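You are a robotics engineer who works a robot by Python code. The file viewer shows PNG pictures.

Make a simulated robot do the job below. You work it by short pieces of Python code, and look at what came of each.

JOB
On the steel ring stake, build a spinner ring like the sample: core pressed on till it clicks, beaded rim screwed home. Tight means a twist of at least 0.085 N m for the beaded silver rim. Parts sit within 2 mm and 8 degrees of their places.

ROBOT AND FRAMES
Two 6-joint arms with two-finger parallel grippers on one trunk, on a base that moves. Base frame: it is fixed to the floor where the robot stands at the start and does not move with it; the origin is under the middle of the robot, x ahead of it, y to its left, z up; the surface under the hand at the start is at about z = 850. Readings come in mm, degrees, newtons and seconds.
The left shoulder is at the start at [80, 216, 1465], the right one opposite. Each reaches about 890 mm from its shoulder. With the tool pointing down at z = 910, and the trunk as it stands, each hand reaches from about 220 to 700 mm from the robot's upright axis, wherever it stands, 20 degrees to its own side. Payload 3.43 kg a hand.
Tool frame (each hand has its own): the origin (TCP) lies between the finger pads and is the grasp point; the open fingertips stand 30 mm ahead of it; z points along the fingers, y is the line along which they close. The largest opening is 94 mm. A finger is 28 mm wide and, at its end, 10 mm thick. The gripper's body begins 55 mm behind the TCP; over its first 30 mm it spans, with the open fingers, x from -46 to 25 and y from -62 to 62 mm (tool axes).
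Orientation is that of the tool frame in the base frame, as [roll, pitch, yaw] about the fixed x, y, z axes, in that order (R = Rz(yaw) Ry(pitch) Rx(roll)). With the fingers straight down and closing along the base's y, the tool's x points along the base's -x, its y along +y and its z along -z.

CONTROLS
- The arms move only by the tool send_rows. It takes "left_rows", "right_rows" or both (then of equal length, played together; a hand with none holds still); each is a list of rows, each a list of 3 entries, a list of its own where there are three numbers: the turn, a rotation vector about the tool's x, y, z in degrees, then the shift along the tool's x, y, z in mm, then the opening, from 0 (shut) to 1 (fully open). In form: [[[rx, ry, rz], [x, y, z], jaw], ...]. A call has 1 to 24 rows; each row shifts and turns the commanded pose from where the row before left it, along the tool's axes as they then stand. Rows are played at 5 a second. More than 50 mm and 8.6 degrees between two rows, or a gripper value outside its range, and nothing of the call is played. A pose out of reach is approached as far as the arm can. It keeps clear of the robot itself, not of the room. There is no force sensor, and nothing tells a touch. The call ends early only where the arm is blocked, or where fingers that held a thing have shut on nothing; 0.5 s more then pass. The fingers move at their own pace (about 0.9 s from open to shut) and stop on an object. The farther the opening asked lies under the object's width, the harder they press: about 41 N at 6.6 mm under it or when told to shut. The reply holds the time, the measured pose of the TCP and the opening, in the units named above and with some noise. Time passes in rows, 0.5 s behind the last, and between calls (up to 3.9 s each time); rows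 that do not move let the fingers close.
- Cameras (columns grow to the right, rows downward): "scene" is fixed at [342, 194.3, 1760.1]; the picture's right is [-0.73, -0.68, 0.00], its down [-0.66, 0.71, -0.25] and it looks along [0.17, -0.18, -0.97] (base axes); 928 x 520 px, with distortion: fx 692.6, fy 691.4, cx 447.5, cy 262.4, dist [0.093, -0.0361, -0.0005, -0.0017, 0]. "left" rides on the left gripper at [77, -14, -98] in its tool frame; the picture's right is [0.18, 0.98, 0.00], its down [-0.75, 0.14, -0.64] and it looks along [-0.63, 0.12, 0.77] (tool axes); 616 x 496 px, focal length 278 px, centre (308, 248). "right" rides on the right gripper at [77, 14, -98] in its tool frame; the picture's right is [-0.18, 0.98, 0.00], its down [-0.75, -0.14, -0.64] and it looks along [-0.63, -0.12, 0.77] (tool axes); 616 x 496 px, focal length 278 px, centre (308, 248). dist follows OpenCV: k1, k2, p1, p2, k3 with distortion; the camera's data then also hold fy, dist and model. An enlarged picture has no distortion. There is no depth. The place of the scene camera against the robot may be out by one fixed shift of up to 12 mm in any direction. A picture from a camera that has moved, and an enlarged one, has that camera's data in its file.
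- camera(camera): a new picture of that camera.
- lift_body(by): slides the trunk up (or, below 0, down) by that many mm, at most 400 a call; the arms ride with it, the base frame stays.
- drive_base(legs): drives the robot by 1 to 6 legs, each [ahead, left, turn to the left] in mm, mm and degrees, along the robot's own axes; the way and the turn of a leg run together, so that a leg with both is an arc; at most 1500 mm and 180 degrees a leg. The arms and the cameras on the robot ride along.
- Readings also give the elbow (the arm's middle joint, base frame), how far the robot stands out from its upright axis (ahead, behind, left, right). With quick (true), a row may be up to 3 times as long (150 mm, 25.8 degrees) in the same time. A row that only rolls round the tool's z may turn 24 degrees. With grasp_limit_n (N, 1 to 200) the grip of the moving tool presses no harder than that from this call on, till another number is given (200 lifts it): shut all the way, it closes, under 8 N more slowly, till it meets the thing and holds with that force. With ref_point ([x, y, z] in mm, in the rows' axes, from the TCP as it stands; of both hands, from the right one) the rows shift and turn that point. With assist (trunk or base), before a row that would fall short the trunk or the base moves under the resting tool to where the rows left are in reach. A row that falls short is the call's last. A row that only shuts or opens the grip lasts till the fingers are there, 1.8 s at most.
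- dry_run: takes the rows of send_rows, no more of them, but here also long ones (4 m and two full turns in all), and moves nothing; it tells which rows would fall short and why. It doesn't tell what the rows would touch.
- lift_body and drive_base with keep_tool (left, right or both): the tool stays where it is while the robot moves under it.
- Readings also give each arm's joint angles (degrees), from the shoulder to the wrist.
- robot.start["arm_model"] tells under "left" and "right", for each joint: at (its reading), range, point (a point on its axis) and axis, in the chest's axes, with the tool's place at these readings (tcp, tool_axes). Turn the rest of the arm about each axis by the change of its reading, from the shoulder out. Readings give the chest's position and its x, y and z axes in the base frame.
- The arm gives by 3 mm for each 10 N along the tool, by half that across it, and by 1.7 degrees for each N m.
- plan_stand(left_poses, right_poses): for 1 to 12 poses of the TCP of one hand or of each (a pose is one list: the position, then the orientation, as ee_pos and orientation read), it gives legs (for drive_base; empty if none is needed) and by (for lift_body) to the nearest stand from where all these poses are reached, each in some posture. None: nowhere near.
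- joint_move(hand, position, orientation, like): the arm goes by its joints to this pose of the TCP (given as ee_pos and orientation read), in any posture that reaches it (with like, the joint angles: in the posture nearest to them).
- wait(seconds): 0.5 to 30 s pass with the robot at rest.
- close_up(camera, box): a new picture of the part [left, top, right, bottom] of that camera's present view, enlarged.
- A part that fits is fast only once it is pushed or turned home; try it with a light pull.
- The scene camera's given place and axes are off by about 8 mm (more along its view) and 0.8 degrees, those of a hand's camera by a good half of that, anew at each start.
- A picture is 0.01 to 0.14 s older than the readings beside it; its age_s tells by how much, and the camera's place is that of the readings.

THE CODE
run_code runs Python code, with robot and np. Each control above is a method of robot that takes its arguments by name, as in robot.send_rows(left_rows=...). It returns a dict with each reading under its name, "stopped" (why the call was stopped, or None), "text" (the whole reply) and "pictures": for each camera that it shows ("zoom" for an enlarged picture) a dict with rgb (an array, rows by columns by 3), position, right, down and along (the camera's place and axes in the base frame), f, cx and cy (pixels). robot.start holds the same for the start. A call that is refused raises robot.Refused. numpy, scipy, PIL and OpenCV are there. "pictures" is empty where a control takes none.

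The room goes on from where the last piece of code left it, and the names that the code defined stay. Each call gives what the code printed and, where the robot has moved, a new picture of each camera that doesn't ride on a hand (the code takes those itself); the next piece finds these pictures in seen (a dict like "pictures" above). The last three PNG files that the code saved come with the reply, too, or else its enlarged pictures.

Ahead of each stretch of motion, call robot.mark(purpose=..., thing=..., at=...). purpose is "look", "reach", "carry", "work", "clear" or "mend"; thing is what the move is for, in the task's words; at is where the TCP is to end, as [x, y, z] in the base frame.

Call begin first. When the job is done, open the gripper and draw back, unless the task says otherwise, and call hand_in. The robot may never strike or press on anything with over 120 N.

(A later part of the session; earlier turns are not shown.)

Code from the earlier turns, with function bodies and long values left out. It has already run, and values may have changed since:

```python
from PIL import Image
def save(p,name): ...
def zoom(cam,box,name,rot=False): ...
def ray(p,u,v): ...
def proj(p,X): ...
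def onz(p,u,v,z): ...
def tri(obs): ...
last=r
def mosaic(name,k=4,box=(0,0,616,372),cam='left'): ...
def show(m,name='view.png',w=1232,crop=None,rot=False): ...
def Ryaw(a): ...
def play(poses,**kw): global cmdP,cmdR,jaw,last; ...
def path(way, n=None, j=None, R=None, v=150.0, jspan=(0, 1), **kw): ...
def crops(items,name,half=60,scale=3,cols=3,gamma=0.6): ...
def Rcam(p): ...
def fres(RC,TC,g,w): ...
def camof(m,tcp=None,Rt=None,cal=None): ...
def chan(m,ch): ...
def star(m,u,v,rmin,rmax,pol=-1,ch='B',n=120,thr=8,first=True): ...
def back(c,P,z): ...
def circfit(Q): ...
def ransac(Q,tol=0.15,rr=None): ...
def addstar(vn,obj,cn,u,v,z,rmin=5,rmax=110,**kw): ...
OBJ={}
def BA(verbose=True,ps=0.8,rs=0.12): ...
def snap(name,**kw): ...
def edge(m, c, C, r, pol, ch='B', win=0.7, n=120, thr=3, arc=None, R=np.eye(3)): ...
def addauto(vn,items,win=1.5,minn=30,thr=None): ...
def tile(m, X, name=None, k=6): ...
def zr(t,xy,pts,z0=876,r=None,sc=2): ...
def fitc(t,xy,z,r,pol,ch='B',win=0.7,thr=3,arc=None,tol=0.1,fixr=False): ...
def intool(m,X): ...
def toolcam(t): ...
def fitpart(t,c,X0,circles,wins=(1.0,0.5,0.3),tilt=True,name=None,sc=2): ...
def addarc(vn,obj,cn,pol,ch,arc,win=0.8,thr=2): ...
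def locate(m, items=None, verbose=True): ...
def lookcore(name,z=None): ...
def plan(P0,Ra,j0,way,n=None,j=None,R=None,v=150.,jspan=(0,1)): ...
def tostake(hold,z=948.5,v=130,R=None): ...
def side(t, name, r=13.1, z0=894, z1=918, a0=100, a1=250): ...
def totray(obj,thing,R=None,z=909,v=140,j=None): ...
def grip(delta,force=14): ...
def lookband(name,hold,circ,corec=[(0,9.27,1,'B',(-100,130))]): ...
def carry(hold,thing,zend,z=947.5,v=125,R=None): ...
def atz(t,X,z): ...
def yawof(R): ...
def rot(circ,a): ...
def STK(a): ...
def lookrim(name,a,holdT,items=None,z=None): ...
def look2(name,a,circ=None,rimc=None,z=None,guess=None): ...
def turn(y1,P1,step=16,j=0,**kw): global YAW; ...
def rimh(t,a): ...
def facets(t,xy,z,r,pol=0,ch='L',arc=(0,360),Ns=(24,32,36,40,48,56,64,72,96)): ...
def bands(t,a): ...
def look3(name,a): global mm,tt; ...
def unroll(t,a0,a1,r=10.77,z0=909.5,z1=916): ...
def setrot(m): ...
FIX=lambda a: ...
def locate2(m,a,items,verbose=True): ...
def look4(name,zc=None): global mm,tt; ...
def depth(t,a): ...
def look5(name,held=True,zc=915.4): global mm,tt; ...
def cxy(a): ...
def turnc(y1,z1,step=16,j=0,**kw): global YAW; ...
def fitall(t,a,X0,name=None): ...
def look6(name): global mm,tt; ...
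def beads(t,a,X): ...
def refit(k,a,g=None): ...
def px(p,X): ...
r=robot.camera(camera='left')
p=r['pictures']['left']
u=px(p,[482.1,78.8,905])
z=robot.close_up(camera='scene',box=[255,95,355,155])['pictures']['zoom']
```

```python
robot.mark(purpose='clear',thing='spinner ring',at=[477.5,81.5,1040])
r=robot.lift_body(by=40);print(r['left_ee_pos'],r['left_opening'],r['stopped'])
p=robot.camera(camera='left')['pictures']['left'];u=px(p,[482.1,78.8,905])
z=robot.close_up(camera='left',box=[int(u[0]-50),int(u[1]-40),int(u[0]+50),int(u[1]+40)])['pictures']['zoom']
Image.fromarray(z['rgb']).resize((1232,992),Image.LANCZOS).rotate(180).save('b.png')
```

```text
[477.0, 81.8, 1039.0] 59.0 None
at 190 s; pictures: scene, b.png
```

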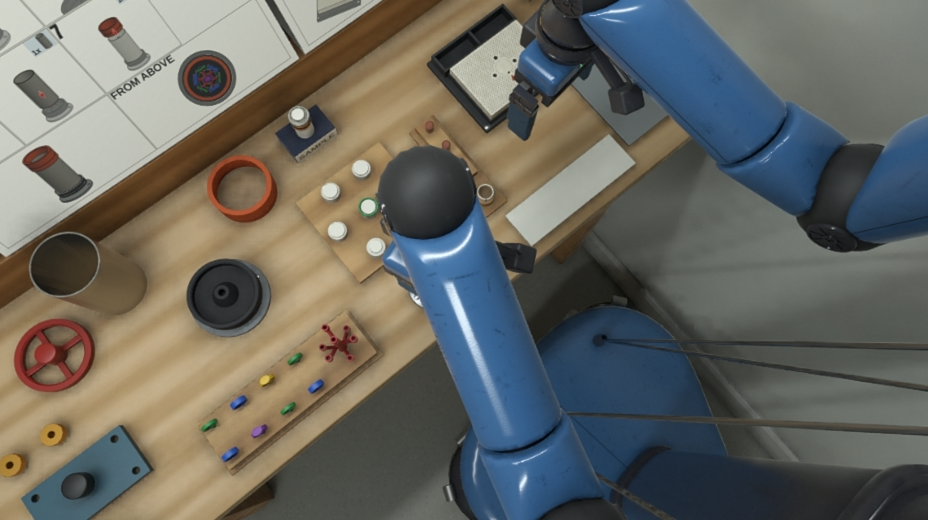

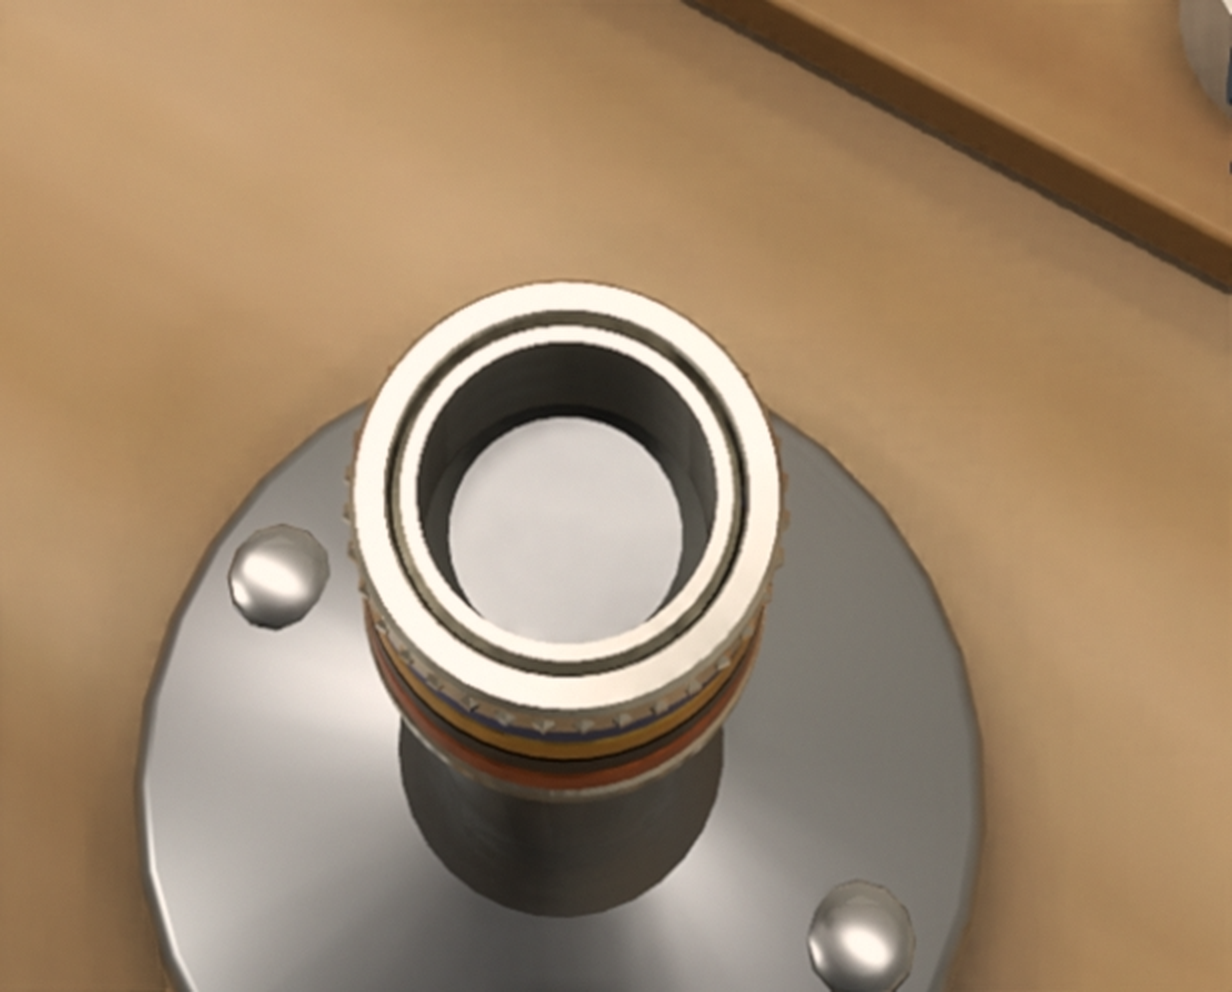

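Request:
hand_in()

```text
Handed in.
```

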